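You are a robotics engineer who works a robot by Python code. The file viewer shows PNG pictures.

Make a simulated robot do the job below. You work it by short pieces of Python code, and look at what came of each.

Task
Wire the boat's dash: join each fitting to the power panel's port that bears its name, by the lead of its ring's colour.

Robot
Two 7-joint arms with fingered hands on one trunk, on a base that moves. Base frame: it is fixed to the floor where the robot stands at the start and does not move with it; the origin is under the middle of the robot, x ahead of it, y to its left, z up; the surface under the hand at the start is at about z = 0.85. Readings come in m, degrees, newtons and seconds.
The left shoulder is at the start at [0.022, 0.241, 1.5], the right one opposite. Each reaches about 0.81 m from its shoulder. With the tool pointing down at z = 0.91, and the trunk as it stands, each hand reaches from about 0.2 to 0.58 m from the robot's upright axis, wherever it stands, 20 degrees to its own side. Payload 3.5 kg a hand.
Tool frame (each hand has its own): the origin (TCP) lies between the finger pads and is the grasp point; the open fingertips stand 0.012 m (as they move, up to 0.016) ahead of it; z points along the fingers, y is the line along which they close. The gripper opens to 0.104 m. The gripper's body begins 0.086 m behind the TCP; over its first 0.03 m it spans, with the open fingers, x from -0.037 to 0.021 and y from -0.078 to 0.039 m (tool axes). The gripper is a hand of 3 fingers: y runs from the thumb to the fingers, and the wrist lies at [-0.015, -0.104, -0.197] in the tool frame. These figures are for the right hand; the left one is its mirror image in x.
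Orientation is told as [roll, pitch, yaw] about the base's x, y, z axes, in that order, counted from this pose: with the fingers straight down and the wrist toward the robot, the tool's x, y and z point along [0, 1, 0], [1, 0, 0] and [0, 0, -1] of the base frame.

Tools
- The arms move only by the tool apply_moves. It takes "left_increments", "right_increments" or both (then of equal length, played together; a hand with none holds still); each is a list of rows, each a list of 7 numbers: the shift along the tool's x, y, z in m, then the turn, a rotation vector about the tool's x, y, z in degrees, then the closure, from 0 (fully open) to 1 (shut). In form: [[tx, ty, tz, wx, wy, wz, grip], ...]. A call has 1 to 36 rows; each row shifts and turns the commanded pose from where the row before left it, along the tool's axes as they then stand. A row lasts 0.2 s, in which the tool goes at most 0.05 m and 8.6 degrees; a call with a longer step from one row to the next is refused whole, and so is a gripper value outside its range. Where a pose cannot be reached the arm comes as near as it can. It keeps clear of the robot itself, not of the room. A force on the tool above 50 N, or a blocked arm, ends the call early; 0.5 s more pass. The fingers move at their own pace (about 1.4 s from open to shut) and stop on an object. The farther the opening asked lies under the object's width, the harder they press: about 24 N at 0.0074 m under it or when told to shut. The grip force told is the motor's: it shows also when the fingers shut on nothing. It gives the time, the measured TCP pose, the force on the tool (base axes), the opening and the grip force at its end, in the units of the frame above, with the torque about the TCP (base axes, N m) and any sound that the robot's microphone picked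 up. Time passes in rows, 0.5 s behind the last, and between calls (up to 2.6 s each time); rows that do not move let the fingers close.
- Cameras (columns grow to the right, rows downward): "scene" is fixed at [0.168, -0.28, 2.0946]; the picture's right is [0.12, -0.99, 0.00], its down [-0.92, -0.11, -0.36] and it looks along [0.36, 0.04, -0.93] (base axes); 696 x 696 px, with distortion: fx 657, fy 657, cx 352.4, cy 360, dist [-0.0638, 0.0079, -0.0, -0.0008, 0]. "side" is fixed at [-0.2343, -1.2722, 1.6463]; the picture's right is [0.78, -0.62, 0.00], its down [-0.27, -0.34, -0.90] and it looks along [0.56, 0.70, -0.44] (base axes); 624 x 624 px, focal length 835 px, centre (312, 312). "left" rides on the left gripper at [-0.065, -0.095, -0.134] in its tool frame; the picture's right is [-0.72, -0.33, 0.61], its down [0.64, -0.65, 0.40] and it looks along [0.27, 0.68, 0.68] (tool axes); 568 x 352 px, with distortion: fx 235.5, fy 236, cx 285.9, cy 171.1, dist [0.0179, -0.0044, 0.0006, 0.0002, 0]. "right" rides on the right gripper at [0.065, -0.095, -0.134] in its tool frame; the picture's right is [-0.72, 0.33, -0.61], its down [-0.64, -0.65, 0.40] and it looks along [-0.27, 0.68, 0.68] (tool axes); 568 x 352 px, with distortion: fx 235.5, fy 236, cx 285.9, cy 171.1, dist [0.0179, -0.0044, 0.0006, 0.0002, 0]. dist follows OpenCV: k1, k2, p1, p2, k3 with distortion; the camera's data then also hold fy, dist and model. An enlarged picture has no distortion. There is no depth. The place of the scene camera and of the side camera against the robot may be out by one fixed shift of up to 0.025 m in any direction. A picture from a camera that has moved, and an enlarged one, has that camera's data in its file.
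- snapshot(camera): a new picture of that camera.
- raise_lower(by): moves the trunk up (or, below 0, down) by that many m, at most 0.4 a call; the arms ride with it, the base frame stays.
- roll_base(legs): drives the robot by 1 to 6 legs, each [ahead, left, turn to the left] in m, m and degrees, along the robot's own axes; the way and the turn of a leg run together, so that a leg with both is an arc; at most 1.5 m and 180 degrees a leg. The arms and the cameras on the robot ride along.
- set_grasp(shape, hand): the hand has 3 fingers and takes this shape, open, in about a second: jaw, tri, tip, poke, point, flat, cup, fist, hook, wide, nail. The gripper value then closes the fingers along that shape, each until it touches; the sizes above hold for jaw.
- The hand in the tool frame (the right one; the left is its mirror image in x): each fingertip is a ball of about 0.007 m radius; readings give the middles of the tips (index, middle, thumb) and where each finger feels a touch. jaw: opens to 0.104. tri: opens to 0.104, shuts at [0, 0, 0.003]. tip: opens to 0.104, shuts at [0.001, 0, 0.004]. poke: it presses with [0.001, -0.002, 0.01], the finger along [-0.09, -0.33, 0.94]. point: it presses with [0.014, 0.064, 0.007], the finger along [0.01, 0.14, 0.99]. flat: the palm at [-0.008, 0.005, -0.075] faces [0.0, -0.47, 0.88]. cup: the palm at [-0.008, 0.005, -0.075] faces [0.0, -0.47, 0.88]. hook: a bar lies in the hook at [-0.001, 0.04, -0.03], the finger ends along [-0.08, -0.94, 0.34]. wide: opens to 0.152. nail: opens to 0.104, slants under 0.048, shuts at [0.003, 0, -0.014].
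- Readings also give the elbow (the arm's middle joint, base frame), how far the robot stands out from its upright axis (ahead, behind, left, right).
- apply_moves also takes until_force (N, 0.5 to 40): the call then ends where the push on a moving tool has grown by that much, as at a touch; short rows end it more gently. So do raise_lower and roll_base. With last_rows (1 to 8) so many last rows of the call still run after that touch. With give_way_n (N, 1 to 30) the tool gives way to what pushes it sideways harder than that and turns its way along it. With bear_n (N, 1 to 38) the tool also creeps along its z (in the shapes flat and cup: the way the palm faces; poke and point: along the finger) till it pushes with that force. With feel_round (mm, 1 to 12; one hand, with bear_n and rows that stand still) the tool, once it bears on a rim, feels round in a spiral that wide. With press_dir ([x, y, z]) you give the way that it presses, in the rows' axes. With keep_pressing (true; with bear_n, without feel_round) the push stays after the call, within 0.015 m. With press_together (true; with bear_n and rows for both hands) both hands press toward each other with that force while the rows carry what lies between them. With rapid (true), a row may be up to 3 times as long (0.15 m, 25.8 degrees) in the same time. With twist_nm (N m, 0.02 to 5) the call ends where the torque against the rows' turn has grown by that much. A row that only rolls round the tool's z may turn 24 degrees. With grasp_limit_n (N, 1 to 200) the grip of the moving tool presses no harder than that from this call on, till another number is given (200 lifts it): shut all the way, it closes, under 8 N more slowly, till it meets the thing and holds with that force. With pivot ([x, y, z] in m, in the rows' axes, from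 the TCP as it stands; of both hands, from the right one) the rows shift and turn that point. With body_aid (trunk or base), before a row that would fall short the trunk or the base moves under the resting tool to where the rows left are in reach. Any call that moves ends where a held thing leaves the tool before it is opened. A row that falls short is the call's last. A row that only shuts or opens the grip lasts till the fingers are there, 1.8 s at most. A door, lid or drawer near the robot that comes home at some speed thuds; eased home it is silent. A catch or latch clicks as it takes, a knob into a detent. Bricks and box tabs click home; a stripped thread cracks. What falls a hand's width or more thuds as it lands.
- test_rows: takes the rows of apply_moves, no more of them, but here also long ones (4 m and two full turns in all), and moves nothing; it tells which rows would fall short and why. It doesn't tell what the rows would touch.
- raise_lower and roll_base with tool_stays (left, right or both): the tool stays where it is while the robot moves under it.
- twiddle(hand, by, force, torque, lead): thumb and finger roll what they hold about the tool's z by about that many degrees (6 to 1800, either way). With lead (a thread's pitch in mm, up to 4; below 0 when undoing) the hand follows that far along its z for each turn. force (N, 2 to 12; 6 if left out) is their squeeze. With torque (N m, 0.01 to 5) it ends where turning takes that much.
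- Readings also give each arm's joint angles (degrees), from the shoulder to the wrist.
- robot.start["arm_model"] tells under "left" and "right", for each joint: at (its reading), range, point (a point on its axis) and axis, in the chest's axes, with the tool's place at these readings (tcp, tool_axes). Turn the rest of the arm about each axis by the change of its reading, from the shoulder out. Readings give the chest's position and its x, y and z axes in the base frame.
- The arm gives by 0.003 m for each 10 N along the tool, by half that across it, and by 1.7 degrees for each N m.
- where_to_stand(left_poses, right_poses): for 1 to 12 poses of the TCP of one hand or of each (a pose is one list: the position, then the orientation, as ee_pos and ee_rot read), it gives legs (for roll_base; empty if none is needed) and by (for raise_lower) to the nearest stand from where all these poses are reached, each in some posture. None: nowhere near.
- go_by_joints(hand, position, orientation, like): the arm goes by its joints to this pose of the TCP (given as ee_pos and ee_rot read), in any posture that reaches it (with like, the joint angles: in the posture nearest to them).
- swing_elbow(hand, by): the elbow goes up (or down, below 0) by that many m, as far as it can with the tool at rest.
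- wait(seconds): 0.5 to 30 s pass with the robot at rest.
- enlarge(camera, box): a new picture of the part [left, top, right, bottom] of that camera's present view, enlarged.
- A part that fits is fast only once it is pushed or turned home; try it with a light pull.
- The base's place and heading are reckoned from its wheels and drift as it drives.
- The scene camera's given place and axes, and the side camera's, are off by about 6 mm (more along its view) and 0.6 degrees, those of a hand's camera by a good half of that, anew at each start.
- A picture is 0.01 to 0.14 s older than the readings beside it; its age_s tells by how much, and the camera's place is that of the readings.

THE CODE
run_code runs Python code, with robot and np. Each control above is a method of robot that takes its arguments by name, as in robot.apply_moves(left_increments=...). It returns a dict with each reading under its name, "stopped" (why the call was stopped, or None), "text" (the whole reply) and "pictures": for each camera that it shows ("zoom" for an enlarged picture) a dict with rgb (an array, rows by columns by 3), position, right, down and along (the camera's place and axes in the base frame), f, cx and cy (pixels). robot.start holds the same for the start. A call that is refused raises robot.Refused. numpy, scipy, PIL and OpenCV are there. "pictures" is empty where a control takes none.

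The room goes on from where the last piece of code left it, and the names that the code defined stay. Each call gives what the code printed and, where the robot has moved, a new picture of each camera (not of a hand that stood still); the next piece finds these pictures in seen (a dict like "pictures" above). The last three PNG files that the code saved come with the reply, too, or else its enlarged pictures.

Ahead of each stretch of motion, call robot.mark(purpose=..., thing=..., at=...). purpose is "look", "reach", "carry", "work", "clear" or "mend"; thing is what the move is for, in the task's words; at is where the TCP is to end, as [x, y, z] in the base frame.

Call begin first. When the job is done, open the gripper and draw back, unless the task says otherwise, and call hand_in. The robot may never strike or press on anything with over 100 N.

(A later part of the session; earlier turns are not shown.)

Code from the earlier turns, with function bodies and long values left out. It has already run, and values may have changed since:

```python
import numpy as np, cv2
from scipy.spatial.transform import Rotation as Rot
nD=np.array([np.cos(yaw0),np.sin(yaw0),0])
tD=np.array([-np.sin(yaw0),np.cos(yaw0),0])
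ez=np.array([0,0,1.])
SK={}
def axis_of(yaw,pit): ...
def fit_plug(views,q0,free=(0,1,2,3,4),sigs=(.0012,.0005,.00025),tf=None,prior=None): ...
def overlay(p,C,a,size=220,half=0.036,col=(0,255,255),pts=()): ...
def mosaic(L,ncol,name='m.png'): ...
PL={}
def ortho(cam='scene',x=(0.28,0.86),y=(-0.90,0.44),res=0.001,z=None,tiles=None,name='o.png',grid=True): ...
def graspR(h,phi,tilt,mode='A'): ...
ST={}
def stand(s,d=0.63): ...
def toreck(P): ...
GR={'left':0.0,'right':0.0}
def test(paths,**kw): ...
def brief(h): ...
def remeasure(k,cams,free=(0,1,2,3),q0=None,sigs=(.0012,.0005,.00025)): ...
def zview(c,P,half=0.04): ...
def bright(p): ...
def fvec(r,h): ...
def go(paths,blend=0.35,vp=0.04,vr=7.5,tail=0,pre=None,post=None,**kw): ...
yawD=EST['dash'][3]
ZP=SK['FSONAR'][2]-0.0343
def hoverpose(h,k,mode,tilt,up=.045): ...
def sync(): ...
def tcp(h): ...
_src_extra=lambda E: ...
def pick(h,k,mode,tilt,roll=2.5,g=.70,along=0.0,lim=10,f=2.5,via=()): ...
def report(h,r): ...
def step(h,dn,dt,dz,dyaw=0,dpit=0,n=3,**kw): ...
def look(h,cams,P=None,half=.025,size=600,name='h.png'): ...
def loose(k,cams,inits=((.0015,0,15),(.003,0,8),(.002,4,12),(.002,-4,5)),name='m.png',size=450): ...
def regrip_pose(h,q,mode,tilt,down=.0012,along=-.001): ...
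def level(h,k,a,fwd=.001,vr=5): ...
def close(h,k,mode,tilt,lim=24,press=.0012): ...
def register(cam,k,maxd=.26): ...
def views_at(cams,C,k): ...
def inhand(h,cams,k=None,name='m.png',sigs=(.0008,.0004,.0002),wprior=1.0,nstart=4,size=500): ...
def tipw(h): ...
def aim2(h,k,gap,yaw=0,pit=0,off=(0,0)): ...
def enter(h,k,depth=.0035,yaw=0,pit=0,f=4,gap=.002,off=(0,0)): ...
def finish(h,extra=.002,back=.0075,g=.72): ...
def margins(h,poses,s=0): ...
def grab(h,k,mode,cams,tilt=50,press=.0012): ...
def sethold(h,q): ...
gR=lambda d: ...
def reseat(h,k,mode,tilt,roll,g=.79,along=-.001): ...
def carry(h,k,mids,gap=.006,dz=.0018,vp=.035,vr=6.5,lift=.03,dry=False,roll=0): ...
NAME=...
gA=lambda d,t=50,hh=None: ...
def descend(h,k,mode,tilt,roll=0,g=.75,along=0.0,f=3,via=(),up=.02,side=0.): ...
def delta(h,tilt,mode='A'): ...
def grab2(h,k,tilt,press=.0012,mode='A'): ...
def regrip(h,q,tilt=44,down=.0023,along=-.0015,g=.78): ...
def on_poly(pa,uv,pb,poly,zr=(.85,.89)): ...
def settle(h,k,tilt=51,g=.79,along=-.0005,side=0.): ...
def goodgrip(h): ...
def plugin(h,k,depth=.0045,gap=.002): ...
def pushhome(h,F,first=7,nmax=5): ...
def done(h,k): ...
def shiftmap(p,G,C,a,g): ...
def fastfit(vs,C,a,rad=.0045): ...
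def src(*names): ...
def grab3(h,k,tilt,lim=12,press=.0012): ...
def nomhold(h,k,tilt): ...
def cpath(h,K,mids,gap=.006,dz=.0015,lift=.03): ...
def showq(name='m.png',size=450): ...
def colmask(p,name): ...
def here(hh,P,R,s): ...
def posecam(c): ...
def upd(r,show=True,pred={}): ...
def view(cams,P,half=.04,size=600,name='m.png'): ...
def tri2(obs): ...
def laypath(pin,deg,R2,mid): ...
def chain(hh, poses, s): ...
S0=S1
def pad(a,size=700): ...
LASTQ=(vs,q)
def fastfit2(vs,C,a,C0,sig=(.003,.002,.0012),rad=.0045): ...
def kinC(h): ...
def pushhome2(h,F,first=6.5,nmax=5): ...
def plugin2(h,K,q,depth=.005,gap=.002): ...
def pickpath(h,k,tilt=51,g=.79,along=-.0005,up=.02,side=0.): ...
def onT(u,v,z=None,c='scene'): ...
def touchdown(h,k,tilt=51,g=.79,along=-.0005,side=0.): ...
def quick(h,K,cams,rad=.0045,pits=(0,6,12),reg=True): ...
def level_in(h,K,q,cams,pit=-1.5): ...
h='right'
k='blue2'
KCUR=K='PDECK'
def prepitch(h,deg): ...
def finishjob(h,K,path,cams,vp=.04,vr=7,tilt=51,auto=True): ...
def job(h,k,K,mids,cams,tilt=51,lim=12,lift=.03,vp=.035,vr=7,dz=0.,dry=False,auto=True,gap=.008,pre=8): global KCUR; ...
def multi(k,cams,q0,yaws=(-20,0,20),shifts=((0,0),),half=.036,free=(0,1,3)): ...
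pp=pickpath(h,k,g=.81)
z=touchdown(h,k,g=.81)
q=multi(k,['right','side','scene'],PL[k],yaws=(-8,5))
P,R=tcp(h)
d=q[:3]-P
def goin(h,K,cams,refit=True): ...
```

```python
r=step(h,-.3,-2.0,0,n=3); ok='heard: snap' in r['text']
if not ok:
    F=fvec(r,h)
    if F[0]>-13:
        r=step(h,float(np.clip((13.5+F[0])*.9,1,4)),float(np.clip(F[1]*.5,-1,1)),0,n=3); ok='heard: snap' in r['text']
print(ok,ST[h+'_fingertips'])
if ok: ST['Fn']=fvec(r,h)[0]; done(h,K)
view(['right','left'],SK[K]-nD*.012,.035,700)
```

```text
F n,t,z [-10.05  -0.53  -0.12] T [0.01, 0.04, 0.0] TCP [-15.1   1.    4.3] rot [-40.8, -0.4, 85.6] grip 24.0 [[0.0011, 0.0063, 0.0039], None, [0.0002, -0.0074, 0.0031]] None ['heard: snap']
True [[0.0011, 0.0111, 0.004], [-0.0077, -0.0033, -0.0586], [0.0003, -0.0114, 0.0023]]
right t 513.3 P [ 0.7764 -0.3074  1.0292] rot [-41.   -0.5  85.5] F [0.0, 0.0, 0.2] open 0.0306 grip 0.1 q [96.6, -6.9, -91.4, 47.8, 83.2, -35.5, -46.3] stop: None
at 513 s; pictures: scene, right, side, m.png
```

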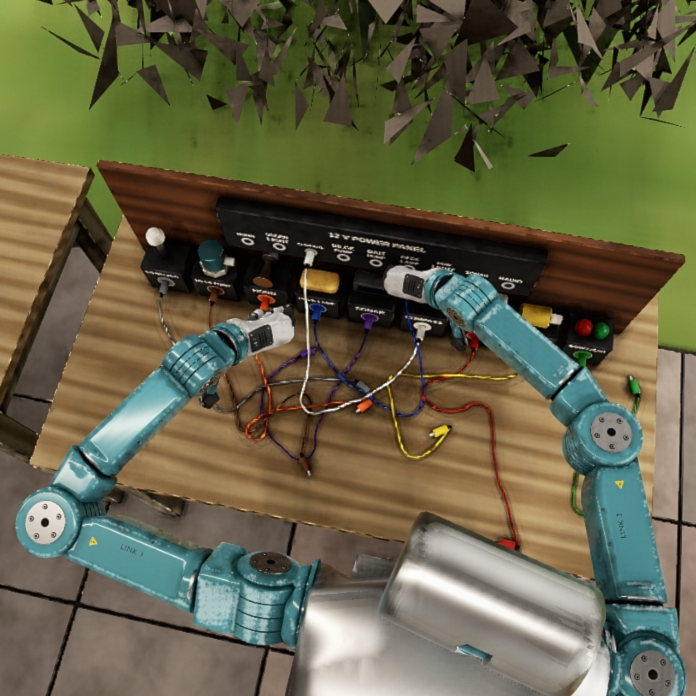

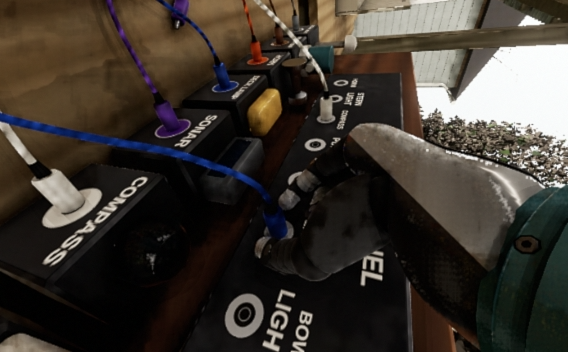

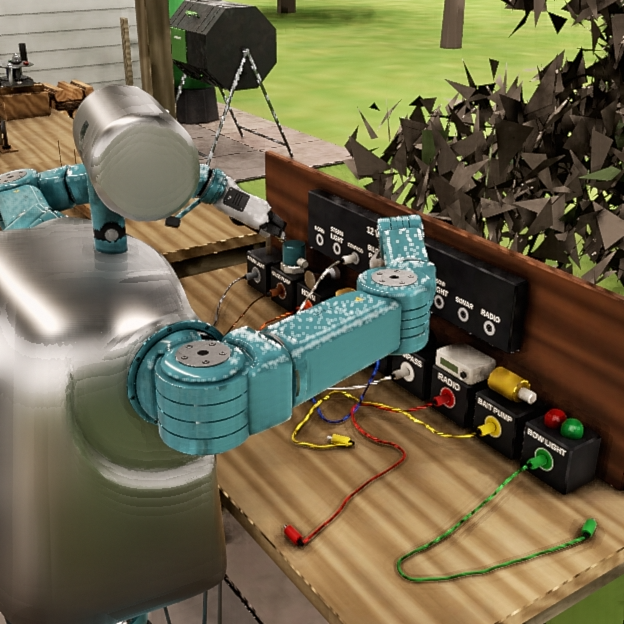

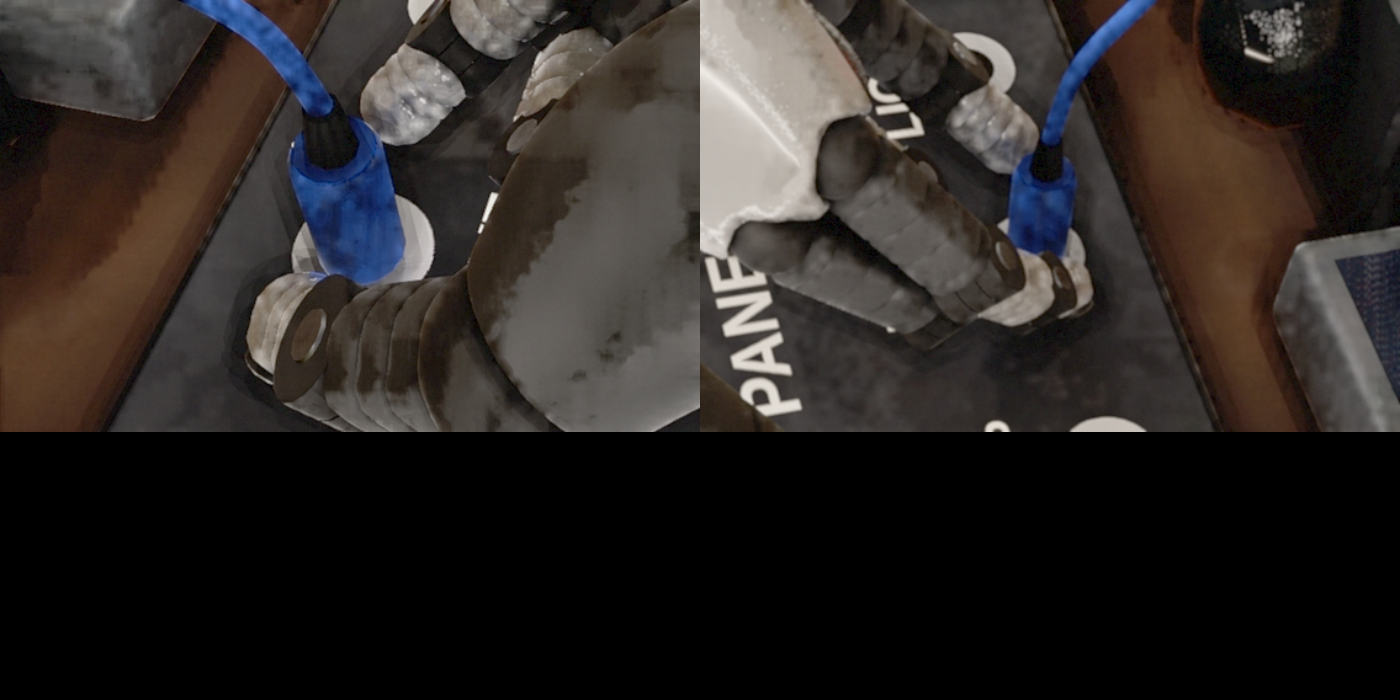

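```python
def tcpS(h):
    P=tcp(h)[0]-SK[KCUR]; return np.array([P@nD,P@tD,P[2]])*1000
def pushhome2(h,F,first=6.5,nmax=5):
    sg=1 if h=='left' else -1; F=np.array(F,float); db=lambda x:np.sign(x)*max(0,abs(x)-.6)
    T0=tcpS(h); T0[1]+=np.clip(db(F[1])*.7,-1,1); T0[2]+=np.clip(db(F[2])*.6,-1,1); stalls=0
    lat=(SK[KCUR]-stand(S0))@tD-sg*.24
    for i in range(nmax):
        T=tcpS(h)
        dn=first if i==0 else (float(np.clip((13.5+F[0])*.8,1,4)) if F[0]>-13 else -.3)
        if i==0: dt=T0[1]-T[1]+sg*.4-np.clip(lat,-.35,.35)*2.5; dz=T0[2]-T[2]+.1
        else:
            dt=float(np.clip((T0[1]-T[1])*.9+db(F[1])*.5,-2,2)); dz=float(np.clip((T0[2]-T[2])*.6+db(F[2])*.5,-1.3,1.3))
        r=step(h,dn,dt,dz,n=max(2,int(np.ceil(dn/1.4))),grasp_limit_n=24)
        if 'heard: snap' in r['text']: ST['Fn']=fvec(r,h)[0] if h+'_mean force' in r else -9; return True
        if r['stopped']: return False
        F=np.array(fvec(r,h)); f=ST[h+'_fingertips']
        if F[0]>-3 or abs(f[0][0]-f[2][0])>.006: return False
        if F[0]<-13:
            stalls+=1
            if stalls>1: return False
    return False
sync()
_=ortho(x=(.30,.74),y=(-.84,.12),res=.0006,tiles=[[170,330,330,490],[270,330,430,490],[380,340,540,500],[480,340,660,520],[440,440,600,600]],name='o.png')
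```

```text
at 513 s; pictures: o.png
```

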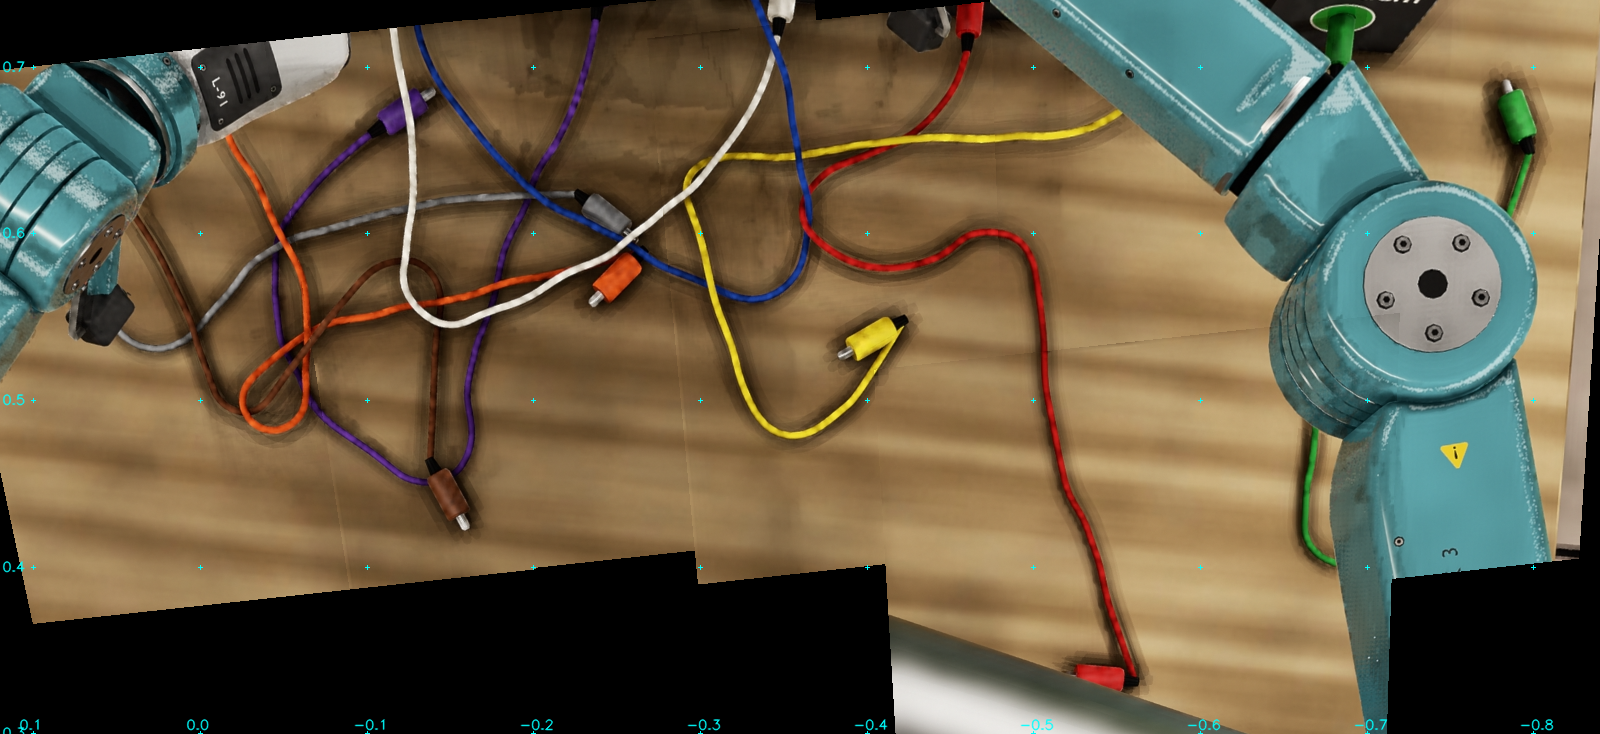

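```python
h='left';k='yellow1';KCUR=K='PBAIT'
q,o=remeasure(k,['scene','side'],q0=[.536,-.403,ZP,np.radians(120),0],free=(0,1,3),sigs=(.003,.0012,.0005,.00025)); PL[k]=q; QY=q.copy()
qg,og=remeasure('green2',['scene','side'],q0=[.670,-.791,ZP,np.radians(20),0],free=(0,1,3),sigs=(.003,.0012,.0005,.00025)); PL['green2']=qg
qr,orr=remeasure('red2',['side'],q0=[.335,-.54,ZP,np.radians(85),0],free=(0,1,3),sigs=(.003,.0012,.0005,.00025)); PL['red2']=qr
mosaic(o+og+orr,5)
def tcpfor(h,C,deg,tilt=51,along=0.,side=0.,up=0.):
    R=graspR(h,np.radians(deg),tilt,'A'); return np.r_[C[:2],ZP]+axis_of(np.radians(deg),0)*along-R@np.array([0,-.0006+side,.003])+ez*up,R
a=axis_of(q[3],0); Cf=q[:3]+a*.009; y0=np.degrees(q[3])-9
Pr,Rr=tcp('right')
pr=[(Pr-nD*.025+ez*.03,Rr,.76),(np.array([.68,-.47,1.08]),gA(0,45,'right'),.79),(np.array([.64,-.72,1.0]),gA(12,50,'right'),.79),(*hoverpose('right','green2','A',51,.05),.79)]
pl=[(np.array([.58,-.2,1.07]),gA(40,50),.8),(np.array([.52,-.34,.99]),gA(85,51),.8),(*tcpfor(h,Cf,y0,side=-.0035,up=.04),.8),(*tcpfor(h,Cf,y0,side=-.0035,up=.018),.8)]
rt=test({'left':pl,'right':pr},vp=.035,vr=6.5)
print(chain(h,[(pl[1][0],85,51),(tcpfor(h,Cf,y0,side=-.0035)[0],y0,51),(q[:3]+[.012,.003,0],88,51),((.56,-.33,1.),55,51),((.68,-.24,1.06),10,47),(SK[K]-nD*.004,-5,42)],S0))
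```

```text
yellow1 ['scene', 'side'] [ 0.5359 -0.4022  0.8573] [120.2   0. ] score 0.52 moved mm [-0.1  0.8  0. ]
green2 ['scene', 'side'] [ 0.6684 -0.788   0.8573] [19.5  0. ] score 0.43 moved mm [-1.6  3.   0. ]
red2 ['side'] [ 0.3329 -0.5374  0.8573] [85.  0.] score 0.44 moved mm [-2.1  2.6  0. ]
19 rows: left hand would fall short: row 5, 6, 7, 8, 9, 10, 11, 12, 13 (row 5: joint 4 at its end (1 is at the shoulder); short by 0.029 m and 5.0 degrees; the last pose is in reach with the trunk moved by -0.05 m; with body_aid the robot looks for a place from which the rows are in reach) | left fingertips at the last pose, as now bent (base frame): [[0.554, -0.388, 0.875], [0.546, -0.428, 0.914], [0.52, -0.402, 0.875]] | right fingertips at the last pose, as now bent (base frame): [[0.654, -0.774, 0.907], [0.63, -0.811, 0.946], [0.668, -0.817, 0.907]]
ok
at 513 s; pictures: scene, side, m.png
```

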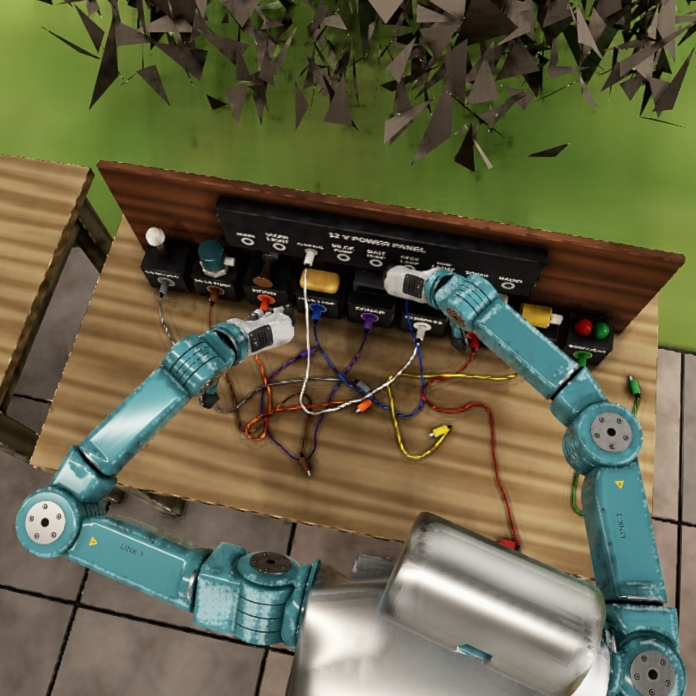

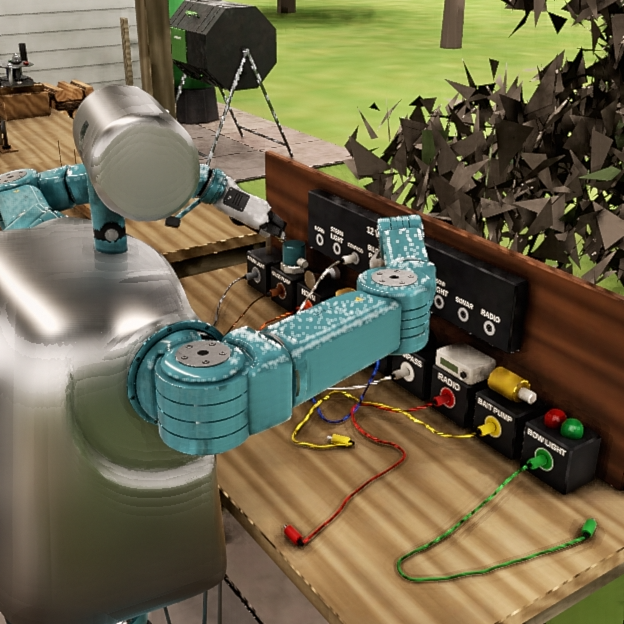

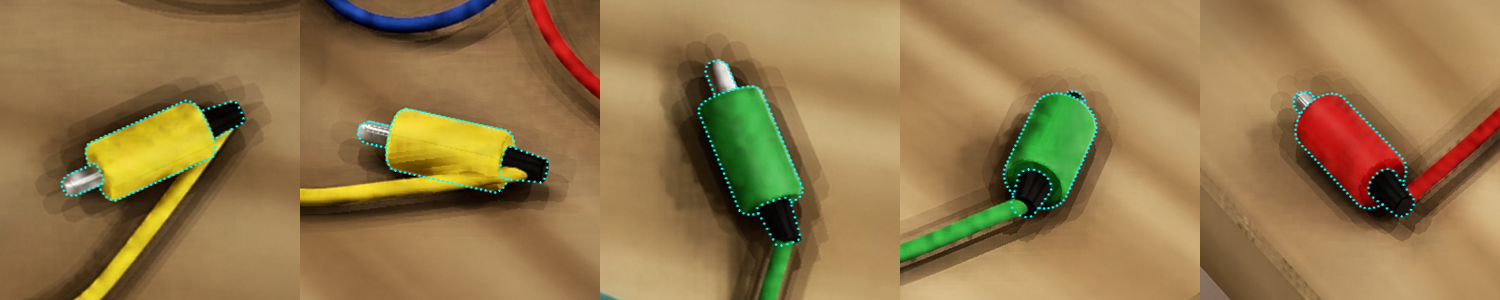

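```python
for m1,m2 in [(((.64,-.2,1.06),38),((.585,-.35,1.0),85)),(((.66,-.22,1.07),35),((.60,-.38,1.0),80))]:
    pl=[(np.array(m1[0]),gA(m1[1],50),.8),(np.array(m2[0]),gA(m2[1],51),.8),(*tcpfor(h,Cf,y0,side=-.0035,up=.045),.8),(*tcpfor(h,Cf,y0,side=-.0035,up=.018),.8)]
    rt=test({'left':pl,'right':pr},vp=.035,vr=6.5)
    if 'every row' in rt['text']:
        robot.mark(purpose='reach',thing=NAME[K],at=toreck(QY[:3]))
        r=go({'left':pl,'right':pr},vp=.035,vr=6.5,tail=1)
        q2,o2=remeasure(k,['left'],free=(0,1,3)); view(['left','scene','side'],QY[:3],.04,600); break
```

```text
19 rows: every row is in reach | left fingertips at the last pose, as now bent (base frame): [[0.554, -0.388, 0.875], [0.546, -0.428, 0.914], [0.519, -0.402, 0.876]] | right fingertips at the last pose, as now bent (base frame): [[0.654, -0.774, 0.907], [0.63, -0.811, 0.946], [0.668, -0.817, 0.907]]
left t 517.9 P [ 0.5362 -0.3925  0.8779] rot [50.8  0.2 21.2] F [-0.8, -0.2, 0.1] open 0.0223 grip 0.0 q [88.9, -23.4, -122.6, 56.1, 73.0, -115.0, 88.3] stop: None
   err mm [0.1 2.7 0.7] deg [-0.26  0.11 -0.07] 20 rows; elbow [0.4417, -0.3214, 1.1435]
right t 517.9 P [ 0.6564 -0.7897  0.9098] rot [-50.9   0.2 109.4] F [0.1, -0.6, -0.2] open 0.0235 grip 0.0 q [65.2, 57.5, -66.5, 60.5, 139.3, -64.8, -153.7] stop: None
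   err mm [-0.6  2.2  2.5] deg [-0.22  0.03 -0.13] 20 rows; elbow [0.2897, -0.8924, 1.1077]
yellow1 ['left'] [ 0.5366 -0.4008  0.8573] [120.5   0. ] score 0.38 moved mm [0.7 1.4 0. ]
at 518 s; pictures: scene, right, left, side, m.png
```

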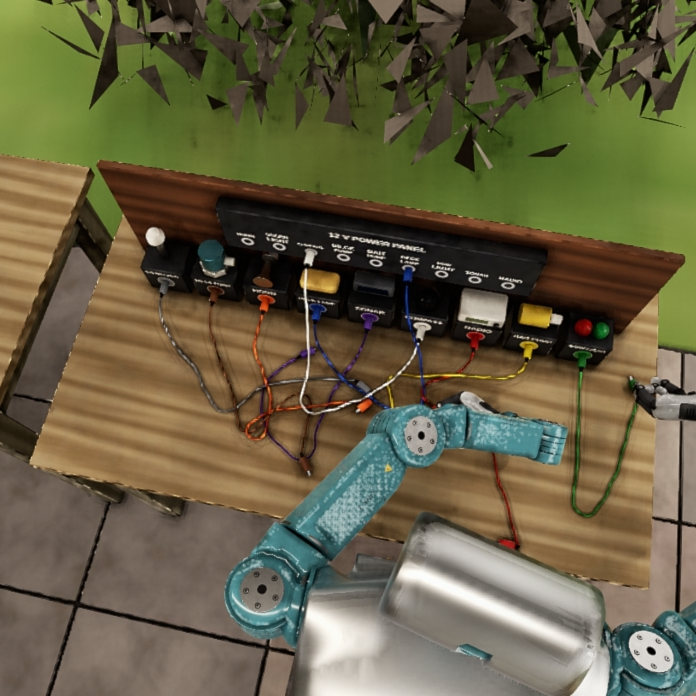

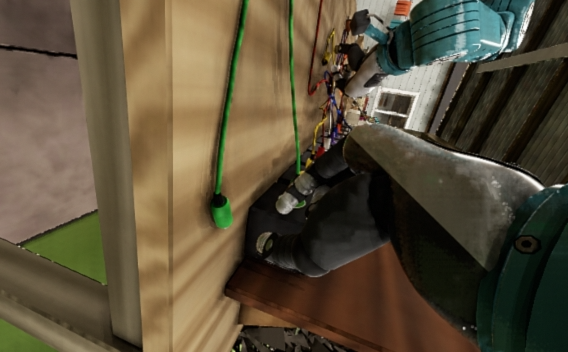

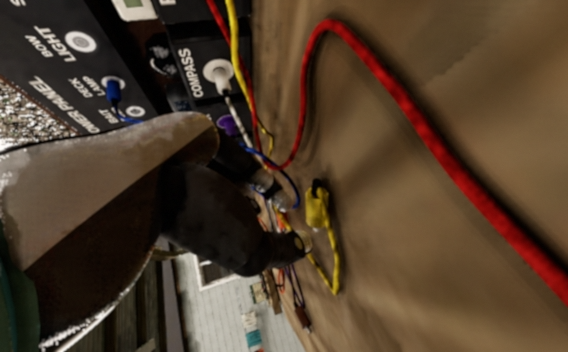

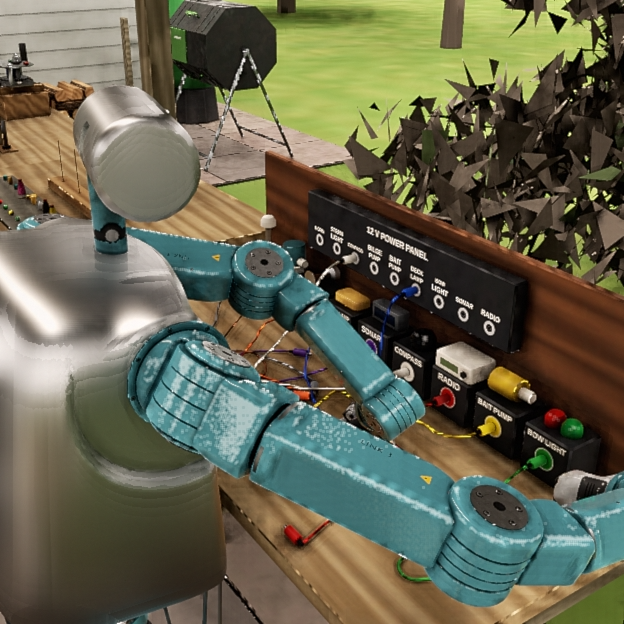

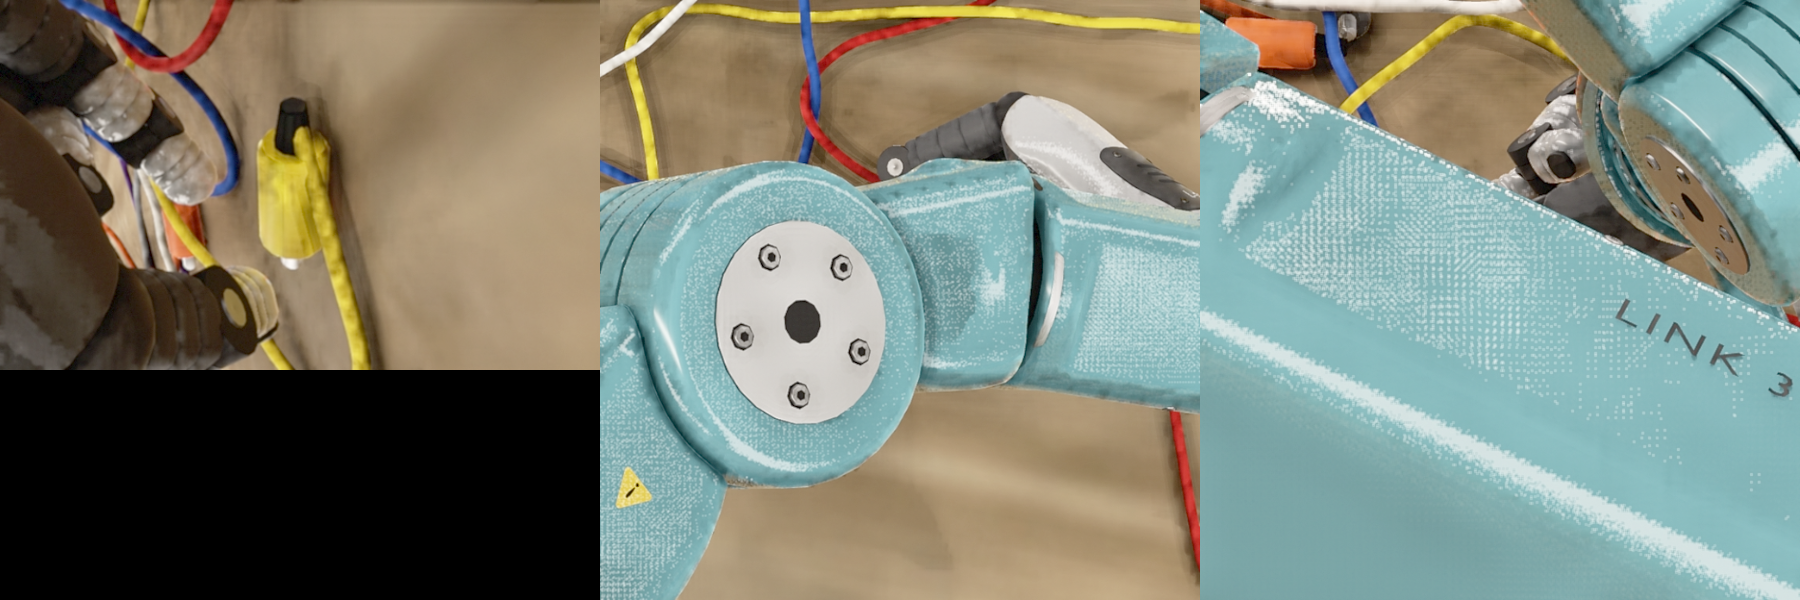

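```python
q=q2.copy(); a=axis_of(q[3],0); Bt=q[:3]-a*.026; y1=np.degrees(q[3])
def arc(dy,rad,side,up,obl): return (*tcpfor(h,Bt+axis_of(np.radians(y1+dy),0)*rad,y1+dy+obl,side=side,up=up),.8)
path=[arc(0,.0355,-.0037,.007,-9),arc(0,.0355,-.0037,.0022,-9),arc(-12,.034,-.003,.0022,-6),arc(-32,.028,-.003,.0022,-1),arc(-32,.026,0,.0022,0)]
rt=test({h:path},vp=.006,vr=5,blend=.2)
if 'every row' in rt['text']:
    r=go({h:path},vp=.006,vr=5,blend=.2,tail=1,until_force=4); print(ST.get(h+'_touch'))
    q0=np.r_[Bt+axis_of(np.radians(y1-32),0)*.026,np.radians(y1-32),0]
    q=multi(k,['left','right'],q0,yaws=(-10,8,22))
    P,R=tcp(h); print('plug in tool',np.round(R.T@(q[:3]-P)*1000,1))
```

```text
10 rows: left hand would fall short: row 2 (row 2: joint 2, 6 at its end (1 is at the shoulder); short by 0.006 m and 1.0 degrees; another posture of the arm reaches the last pose; with body_aid the robot looks for a place from which the rows are in reach) | left fingertips at the last pose, as now bent (base frame): [[0.57, -0.402, 0.858], [0.548, -0.436, 0.897], [0.534, -0.402, 0.859]]
at 518 s; pictures: scene, side
```

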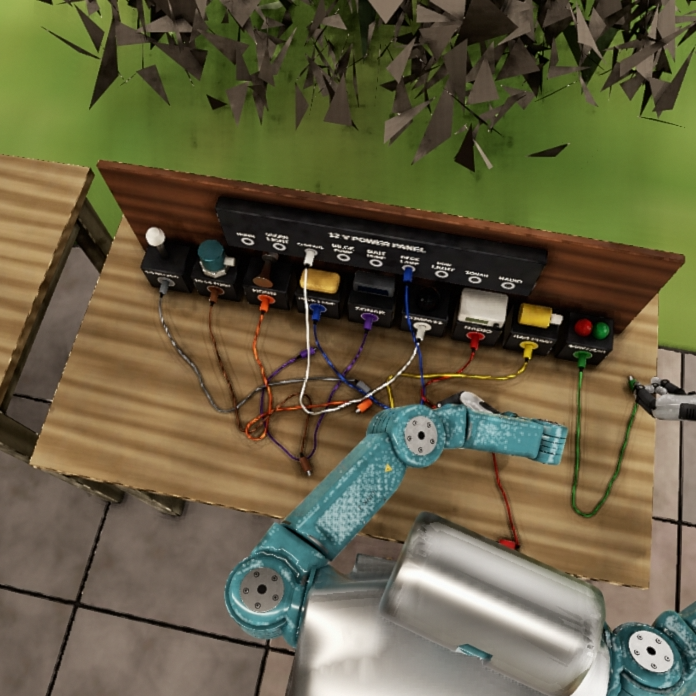

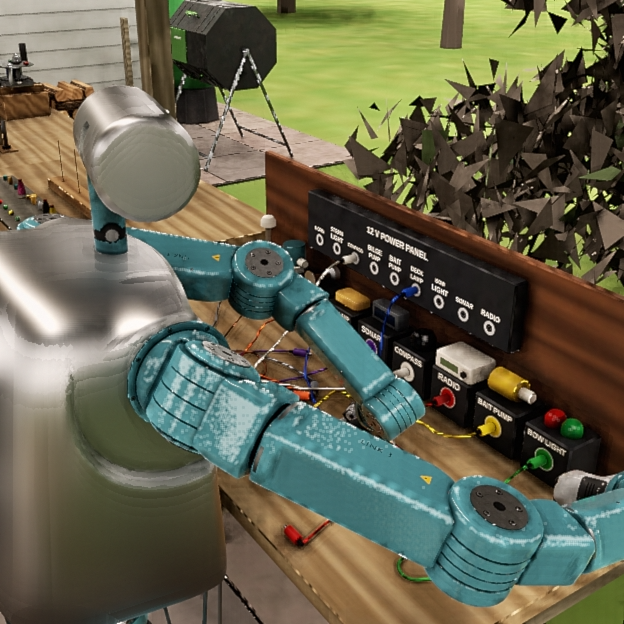

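```python
path=[arc(0,.0338,-.0033,.008,-17),arc(0,.0338,-.0033,.0022,-17),arc(-12,.033,-.003,.0022,-11),arc(-32,.028,-.003,.0022,-1),arc(-32,.026,0,.0022,0)]
rt=test({h:path},vp=.006,vr=5,blend=.2)
if 'every row' in rt['text']:
    r=go({h:path},vp=.006,vr=5,blend=.2,tail=1,until_force=4); print(ST.get(h+'_touch'))
    q0=np.r_[Bt+axis_of(np.radians(y1-32),0)*.026,np.radians(y1-32),0]
    q=multi(k,['left','right'],q0,yaws=(-10,8,22))
    P,R=tcp(h); print('plug in tool',np.round(R.T@(q[:3]-P)*1000,1))
```

```text
8 rows: every row is in reach | left fingertips at the last pose, as now bent (base frame): [[0.57, -0.402, 0.859], [0.548, -0.436, 0.897], [0.534, -0.402, 0.859]]
left t 520.1 P [ 0.5504 -0.4002  0.8606] rot [51.4 -0.2 -1.6] F [-1.4, 0.9, 1.7] open 0.0196 grip 0.0 q [82.8, -16.6, -116.0, 71.3, 47.1, -114.6, 78.1] stop: None
   err mm [-0.7 -0.6 -0.8] deg [ 0.39 -0.21 -0.16] 9 rows; elbow [0.4513, -0.2916, 1.1135]
None
  0.315 [ 0.55   -0.3985  0.8573] [117.   0.]
  0.315 [ 0.55   -0.3985  0.8573] [117.   0.]
  0.136 [ 0.5512 -0.4014  0.8573] [88.1  0. ]
plug in tool [-1.5 -0.5  3.4]
at 520 s; pictures: scene, left, side, a.png
```

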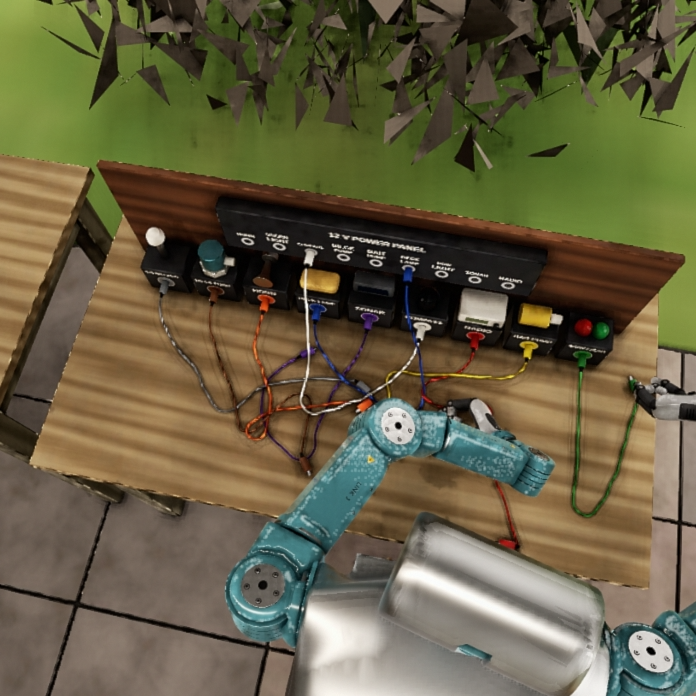

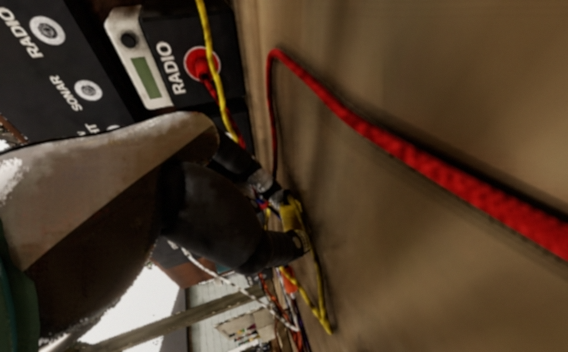

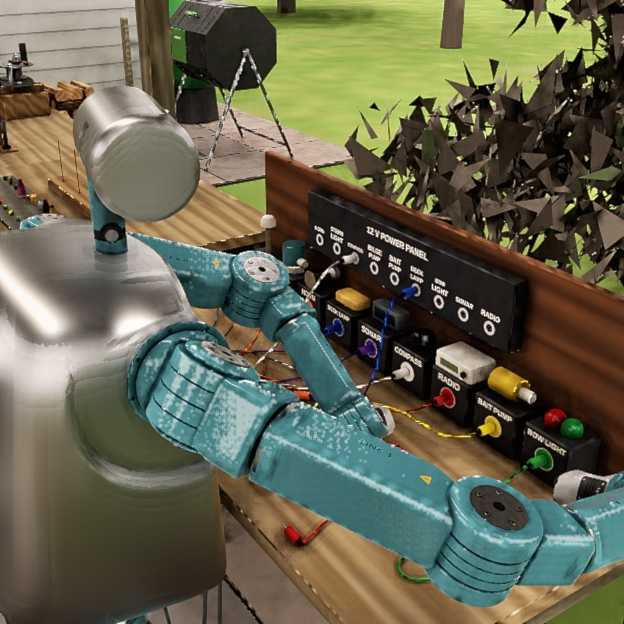

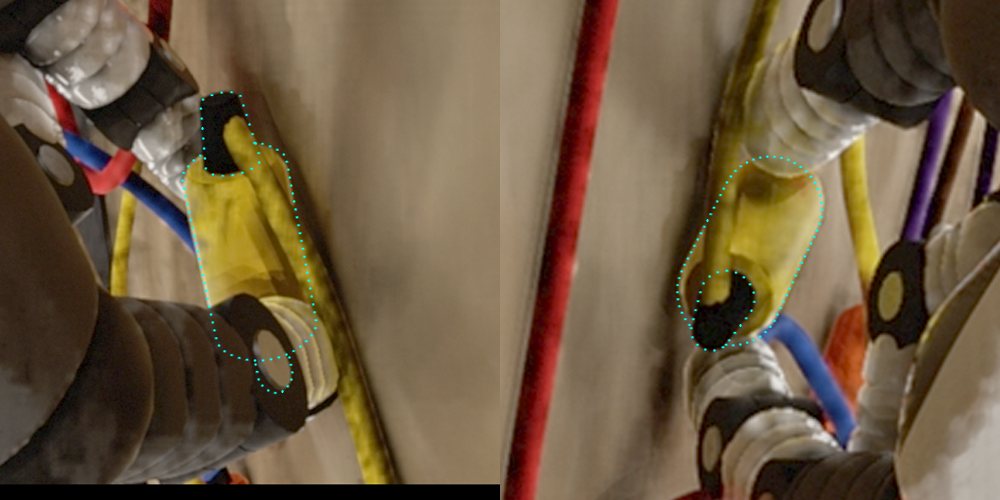

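```python
Bt=q[:3]-axis_of(q[3],0)*.026
robot.mark(purpose='work',thing=NAME[K]+': turn it away from its own cord',at=toreck(tcp(h)[0]+np.array([.014,-.003,0])))
r=upd(robot.apply_moves(left_increments=[[0,0,0,0,0,0,1.]]*2,grasp_limit_n=8),False); GR[h]=1.; brief(h); print(ST[h+'_fingertips'],ST.get(h+'_touch'))
t=ST.get(h+'_touch')
if t and t[0] is not None and t[2] is not None:
    P,R=tcp(h)
    def rotB(deg,up):
        Q=Rot.from_rotvec([0,0,np.radians(deg)]).as_matrix(); return Bt+Q@(P-Bt)+ez*up,Q@R,1.
    path=[rotB(0,.006),rotB(-18,.006),rotB(-36,.005),rotB(-36,.0008)]
    rt=test({h:path},vp=.006,vr=6,blend=.2)
    if 'every row' in rt['text']:
        r=go({h:path},vp=.006,vr=6,blend=.2); print(ST[h+'_fingertips'],ST.get(h+'_touch'))
        q0=np.r_[Bt+axis_of(q[3]-np.radians(36),0)*.026,q[3]-np.radians(36),0]
        q=multi(k,['left','right'],q0,yaws=(-25,-10,5))
        P,R=tcp(h); print('plug in tool',np.round(R.T@(q[:3]-P)*1000,1))
```

```text
left t 521.7 P [ 0.5504 -0.401   0.8609] rot [51.5 -0.1 -1.4] F [0.6, 0.3, 1.1] open 0.0077 grip 8.1 q [82.8, -16.9, -116.0, 71.0, 47.1, -114.7, 78.1] stop: None
[[-0.0013, 0.0111, 0.0043], [0.0093, -0.0032, -0.0547], [0.0009, -0.0142, 0.0031]] [[-0.0008, 0.0073, 0.0026], None, [0.0012, -0.009, 0.0043]]
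9 rows: every row is in reach | left fingertips at the last pose, as now bent (base frame): [[0.577, -0.407, 0.859], [0.542, -0.43, 0.903], [0.558, -0.391, 0.861]]
  >> left_touch: [[-0.0011, 0.0061, 0.0046], -, [0.0013, -0.01, 0.0058]]
left t 523.9 P [ 0.5651 -0.3988  0.8616] rot [ 51.2  -0.3 -37.4] F [0.3, -0.4, 0.9] open 0.006 grip 8.0 q [81.4, 0.6, -115.1, 101.7, 18.3, -105.2, 60.7] stop: None
   err mm [ 0.4 -0.5 -0.1] deg [-0.36  0.02 -0.  ] 9 rows; elbow [0.478, -0.2093, 1.1025]
[[-0.0011, 0.0109, 0.0036], [0.0093, -0.0033, -0.0582], [0.0009, -0.0142, 0.0031]] [[-0.0011, 0.0061, 0.0046], None, [0.0013, -0.01, 0.0058]]
  0.253 [ 0.5629 -0.3978  0.8573] [67.6  0. ]
  0.234 [ 0.5615 -0.3973  0.8573] [72.3  0. ]
  0.191 [ 0.5552 -0.3951  0.8573] [107.3   0. ]
plug in tool [-3.7 -2.4  2.3]
at 524 s; pictures: scene, left, side, a.png
```

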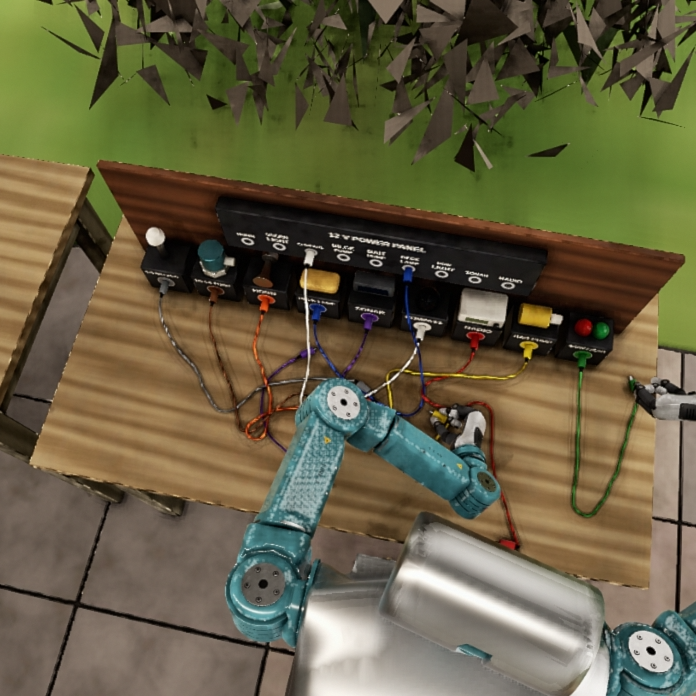

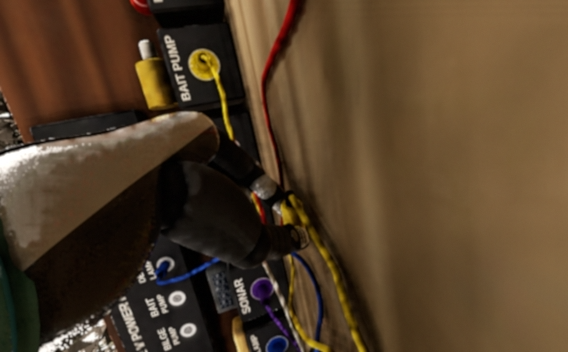

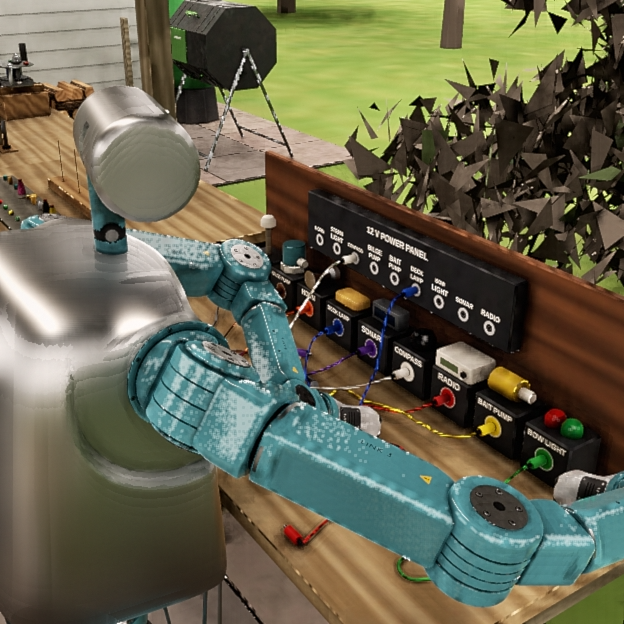

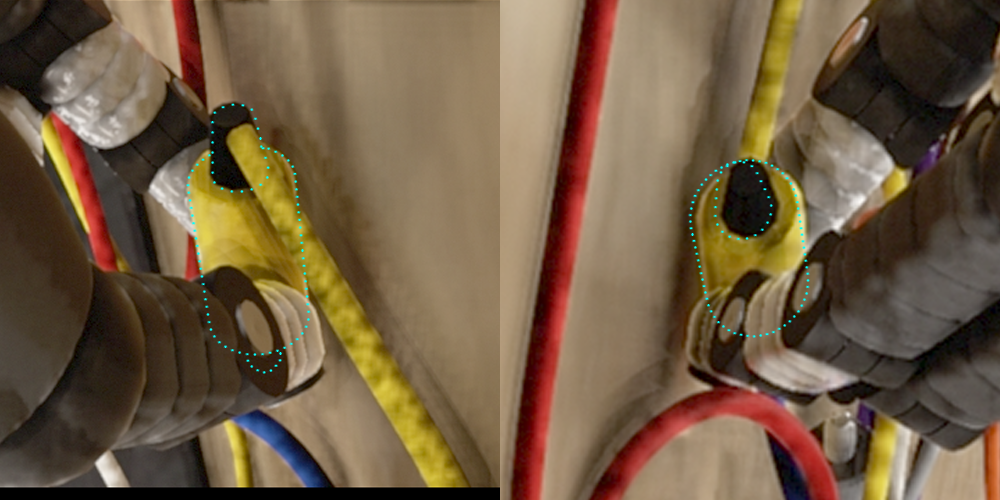

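```python
PL[k]=q.copy(); PL[k][3]=np.radians(72)
robot.mark(purpose='reach',thing=NAME[K],at=toreck(tcp(h)[0]))
P,R=tcp(h); pp=pickpath(h,k,g=.82)
r=upd(robot.apply_moves(left_increments=[[0,0,0,0,0,0,.82]]),False); GR[h]=.82
q=multi(k,['left','right','scene'],PL[k],yaws=(-5,10,25)); PL[k]=q.copy()
P,R=tcp(h); print('plug in tool',np.round(R.T@(q[:3]-P)*1000,1))
if np.linalg.norm((q[:3]-P)[:2])<.009 and q[3]<np.radians(95):
    pp=pickpath(h,k,g=.82); r=go({h:[(pp[1][0]-ez*.0025,pp[1][1],.82)]},vp=.01,vr=6)
    z=touchdown(h,k,g=.82)
    q=multi(k,['left','right'],PL[k],yaws=(-5,10))
    P,R=tcp(h); print('plug in tool',np.round(R.T@(q[:3]-P)*1000,1))
```

```text
0.374 [ 0.5645 -0.3992  0.8573] [64.4  0. ]
  0.374 [ 0.5645 -0.3993  0.8573] [64.4  0. ]
  0.138 [ 0.5633 -0.3945  0.8573] [87.9  0. ]
plug in tool [-3.8 -0.3  2. ]
left t 526.6 P [ 0.5641 -0.4024  0.8628] rot [ 50.9   0.4 -25.6] F [-0.4, 0.5, 0.2] open 0.0185 grip 0.1 q [74.8, -2.9, -106.7, 92.2, 17.6, -112.5, 58.2] stop: None
   err mm [ 0.4 -0.3  0.6] deg [ 0.08  0.4  -0.06] 4 rows; elbow [0.4626, -0.2238, 1.0738]
  >> left_touch: [[-0.0024, 0.0182, 0.0124], -, -] | stopped in row 5 (left hand): the force on the tool changed by as much as was asked; the commanded pose now lies on the row's line, as far along as the tool got
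left t 528.0 P [ 0.564  -0.4025  0.8619] rot [ 50.9   0.2 -25.7] F [0.4, -0.1, 0.3] open 0.0178 grip 0.0 q [71.1, -1.9, -103.3, 92.2, 12.2, -113.4, 54.3] stop: stopped in row 5 (left hand): the force on the tool changed by as much as was asked; the commanded pose now lies on the row's line, as far along as the tool got
TCP over table mm 12.1 tips [[0.0005, 0.0154, 0.0031], [0.0086, -0.0033, -0.0472], [0.0002, -0.0183, 0.0033]]
  0.267 [ 0.5635 -0.3974  0.8573] [65.6  0. ]
  0.263 [ 0.5637 -0.3972  0.8573] [65.1  0. ]
plug in tool [-0.8 -2.6  6.2]
at 528 s; pictures: scene, left, side, a.png
```

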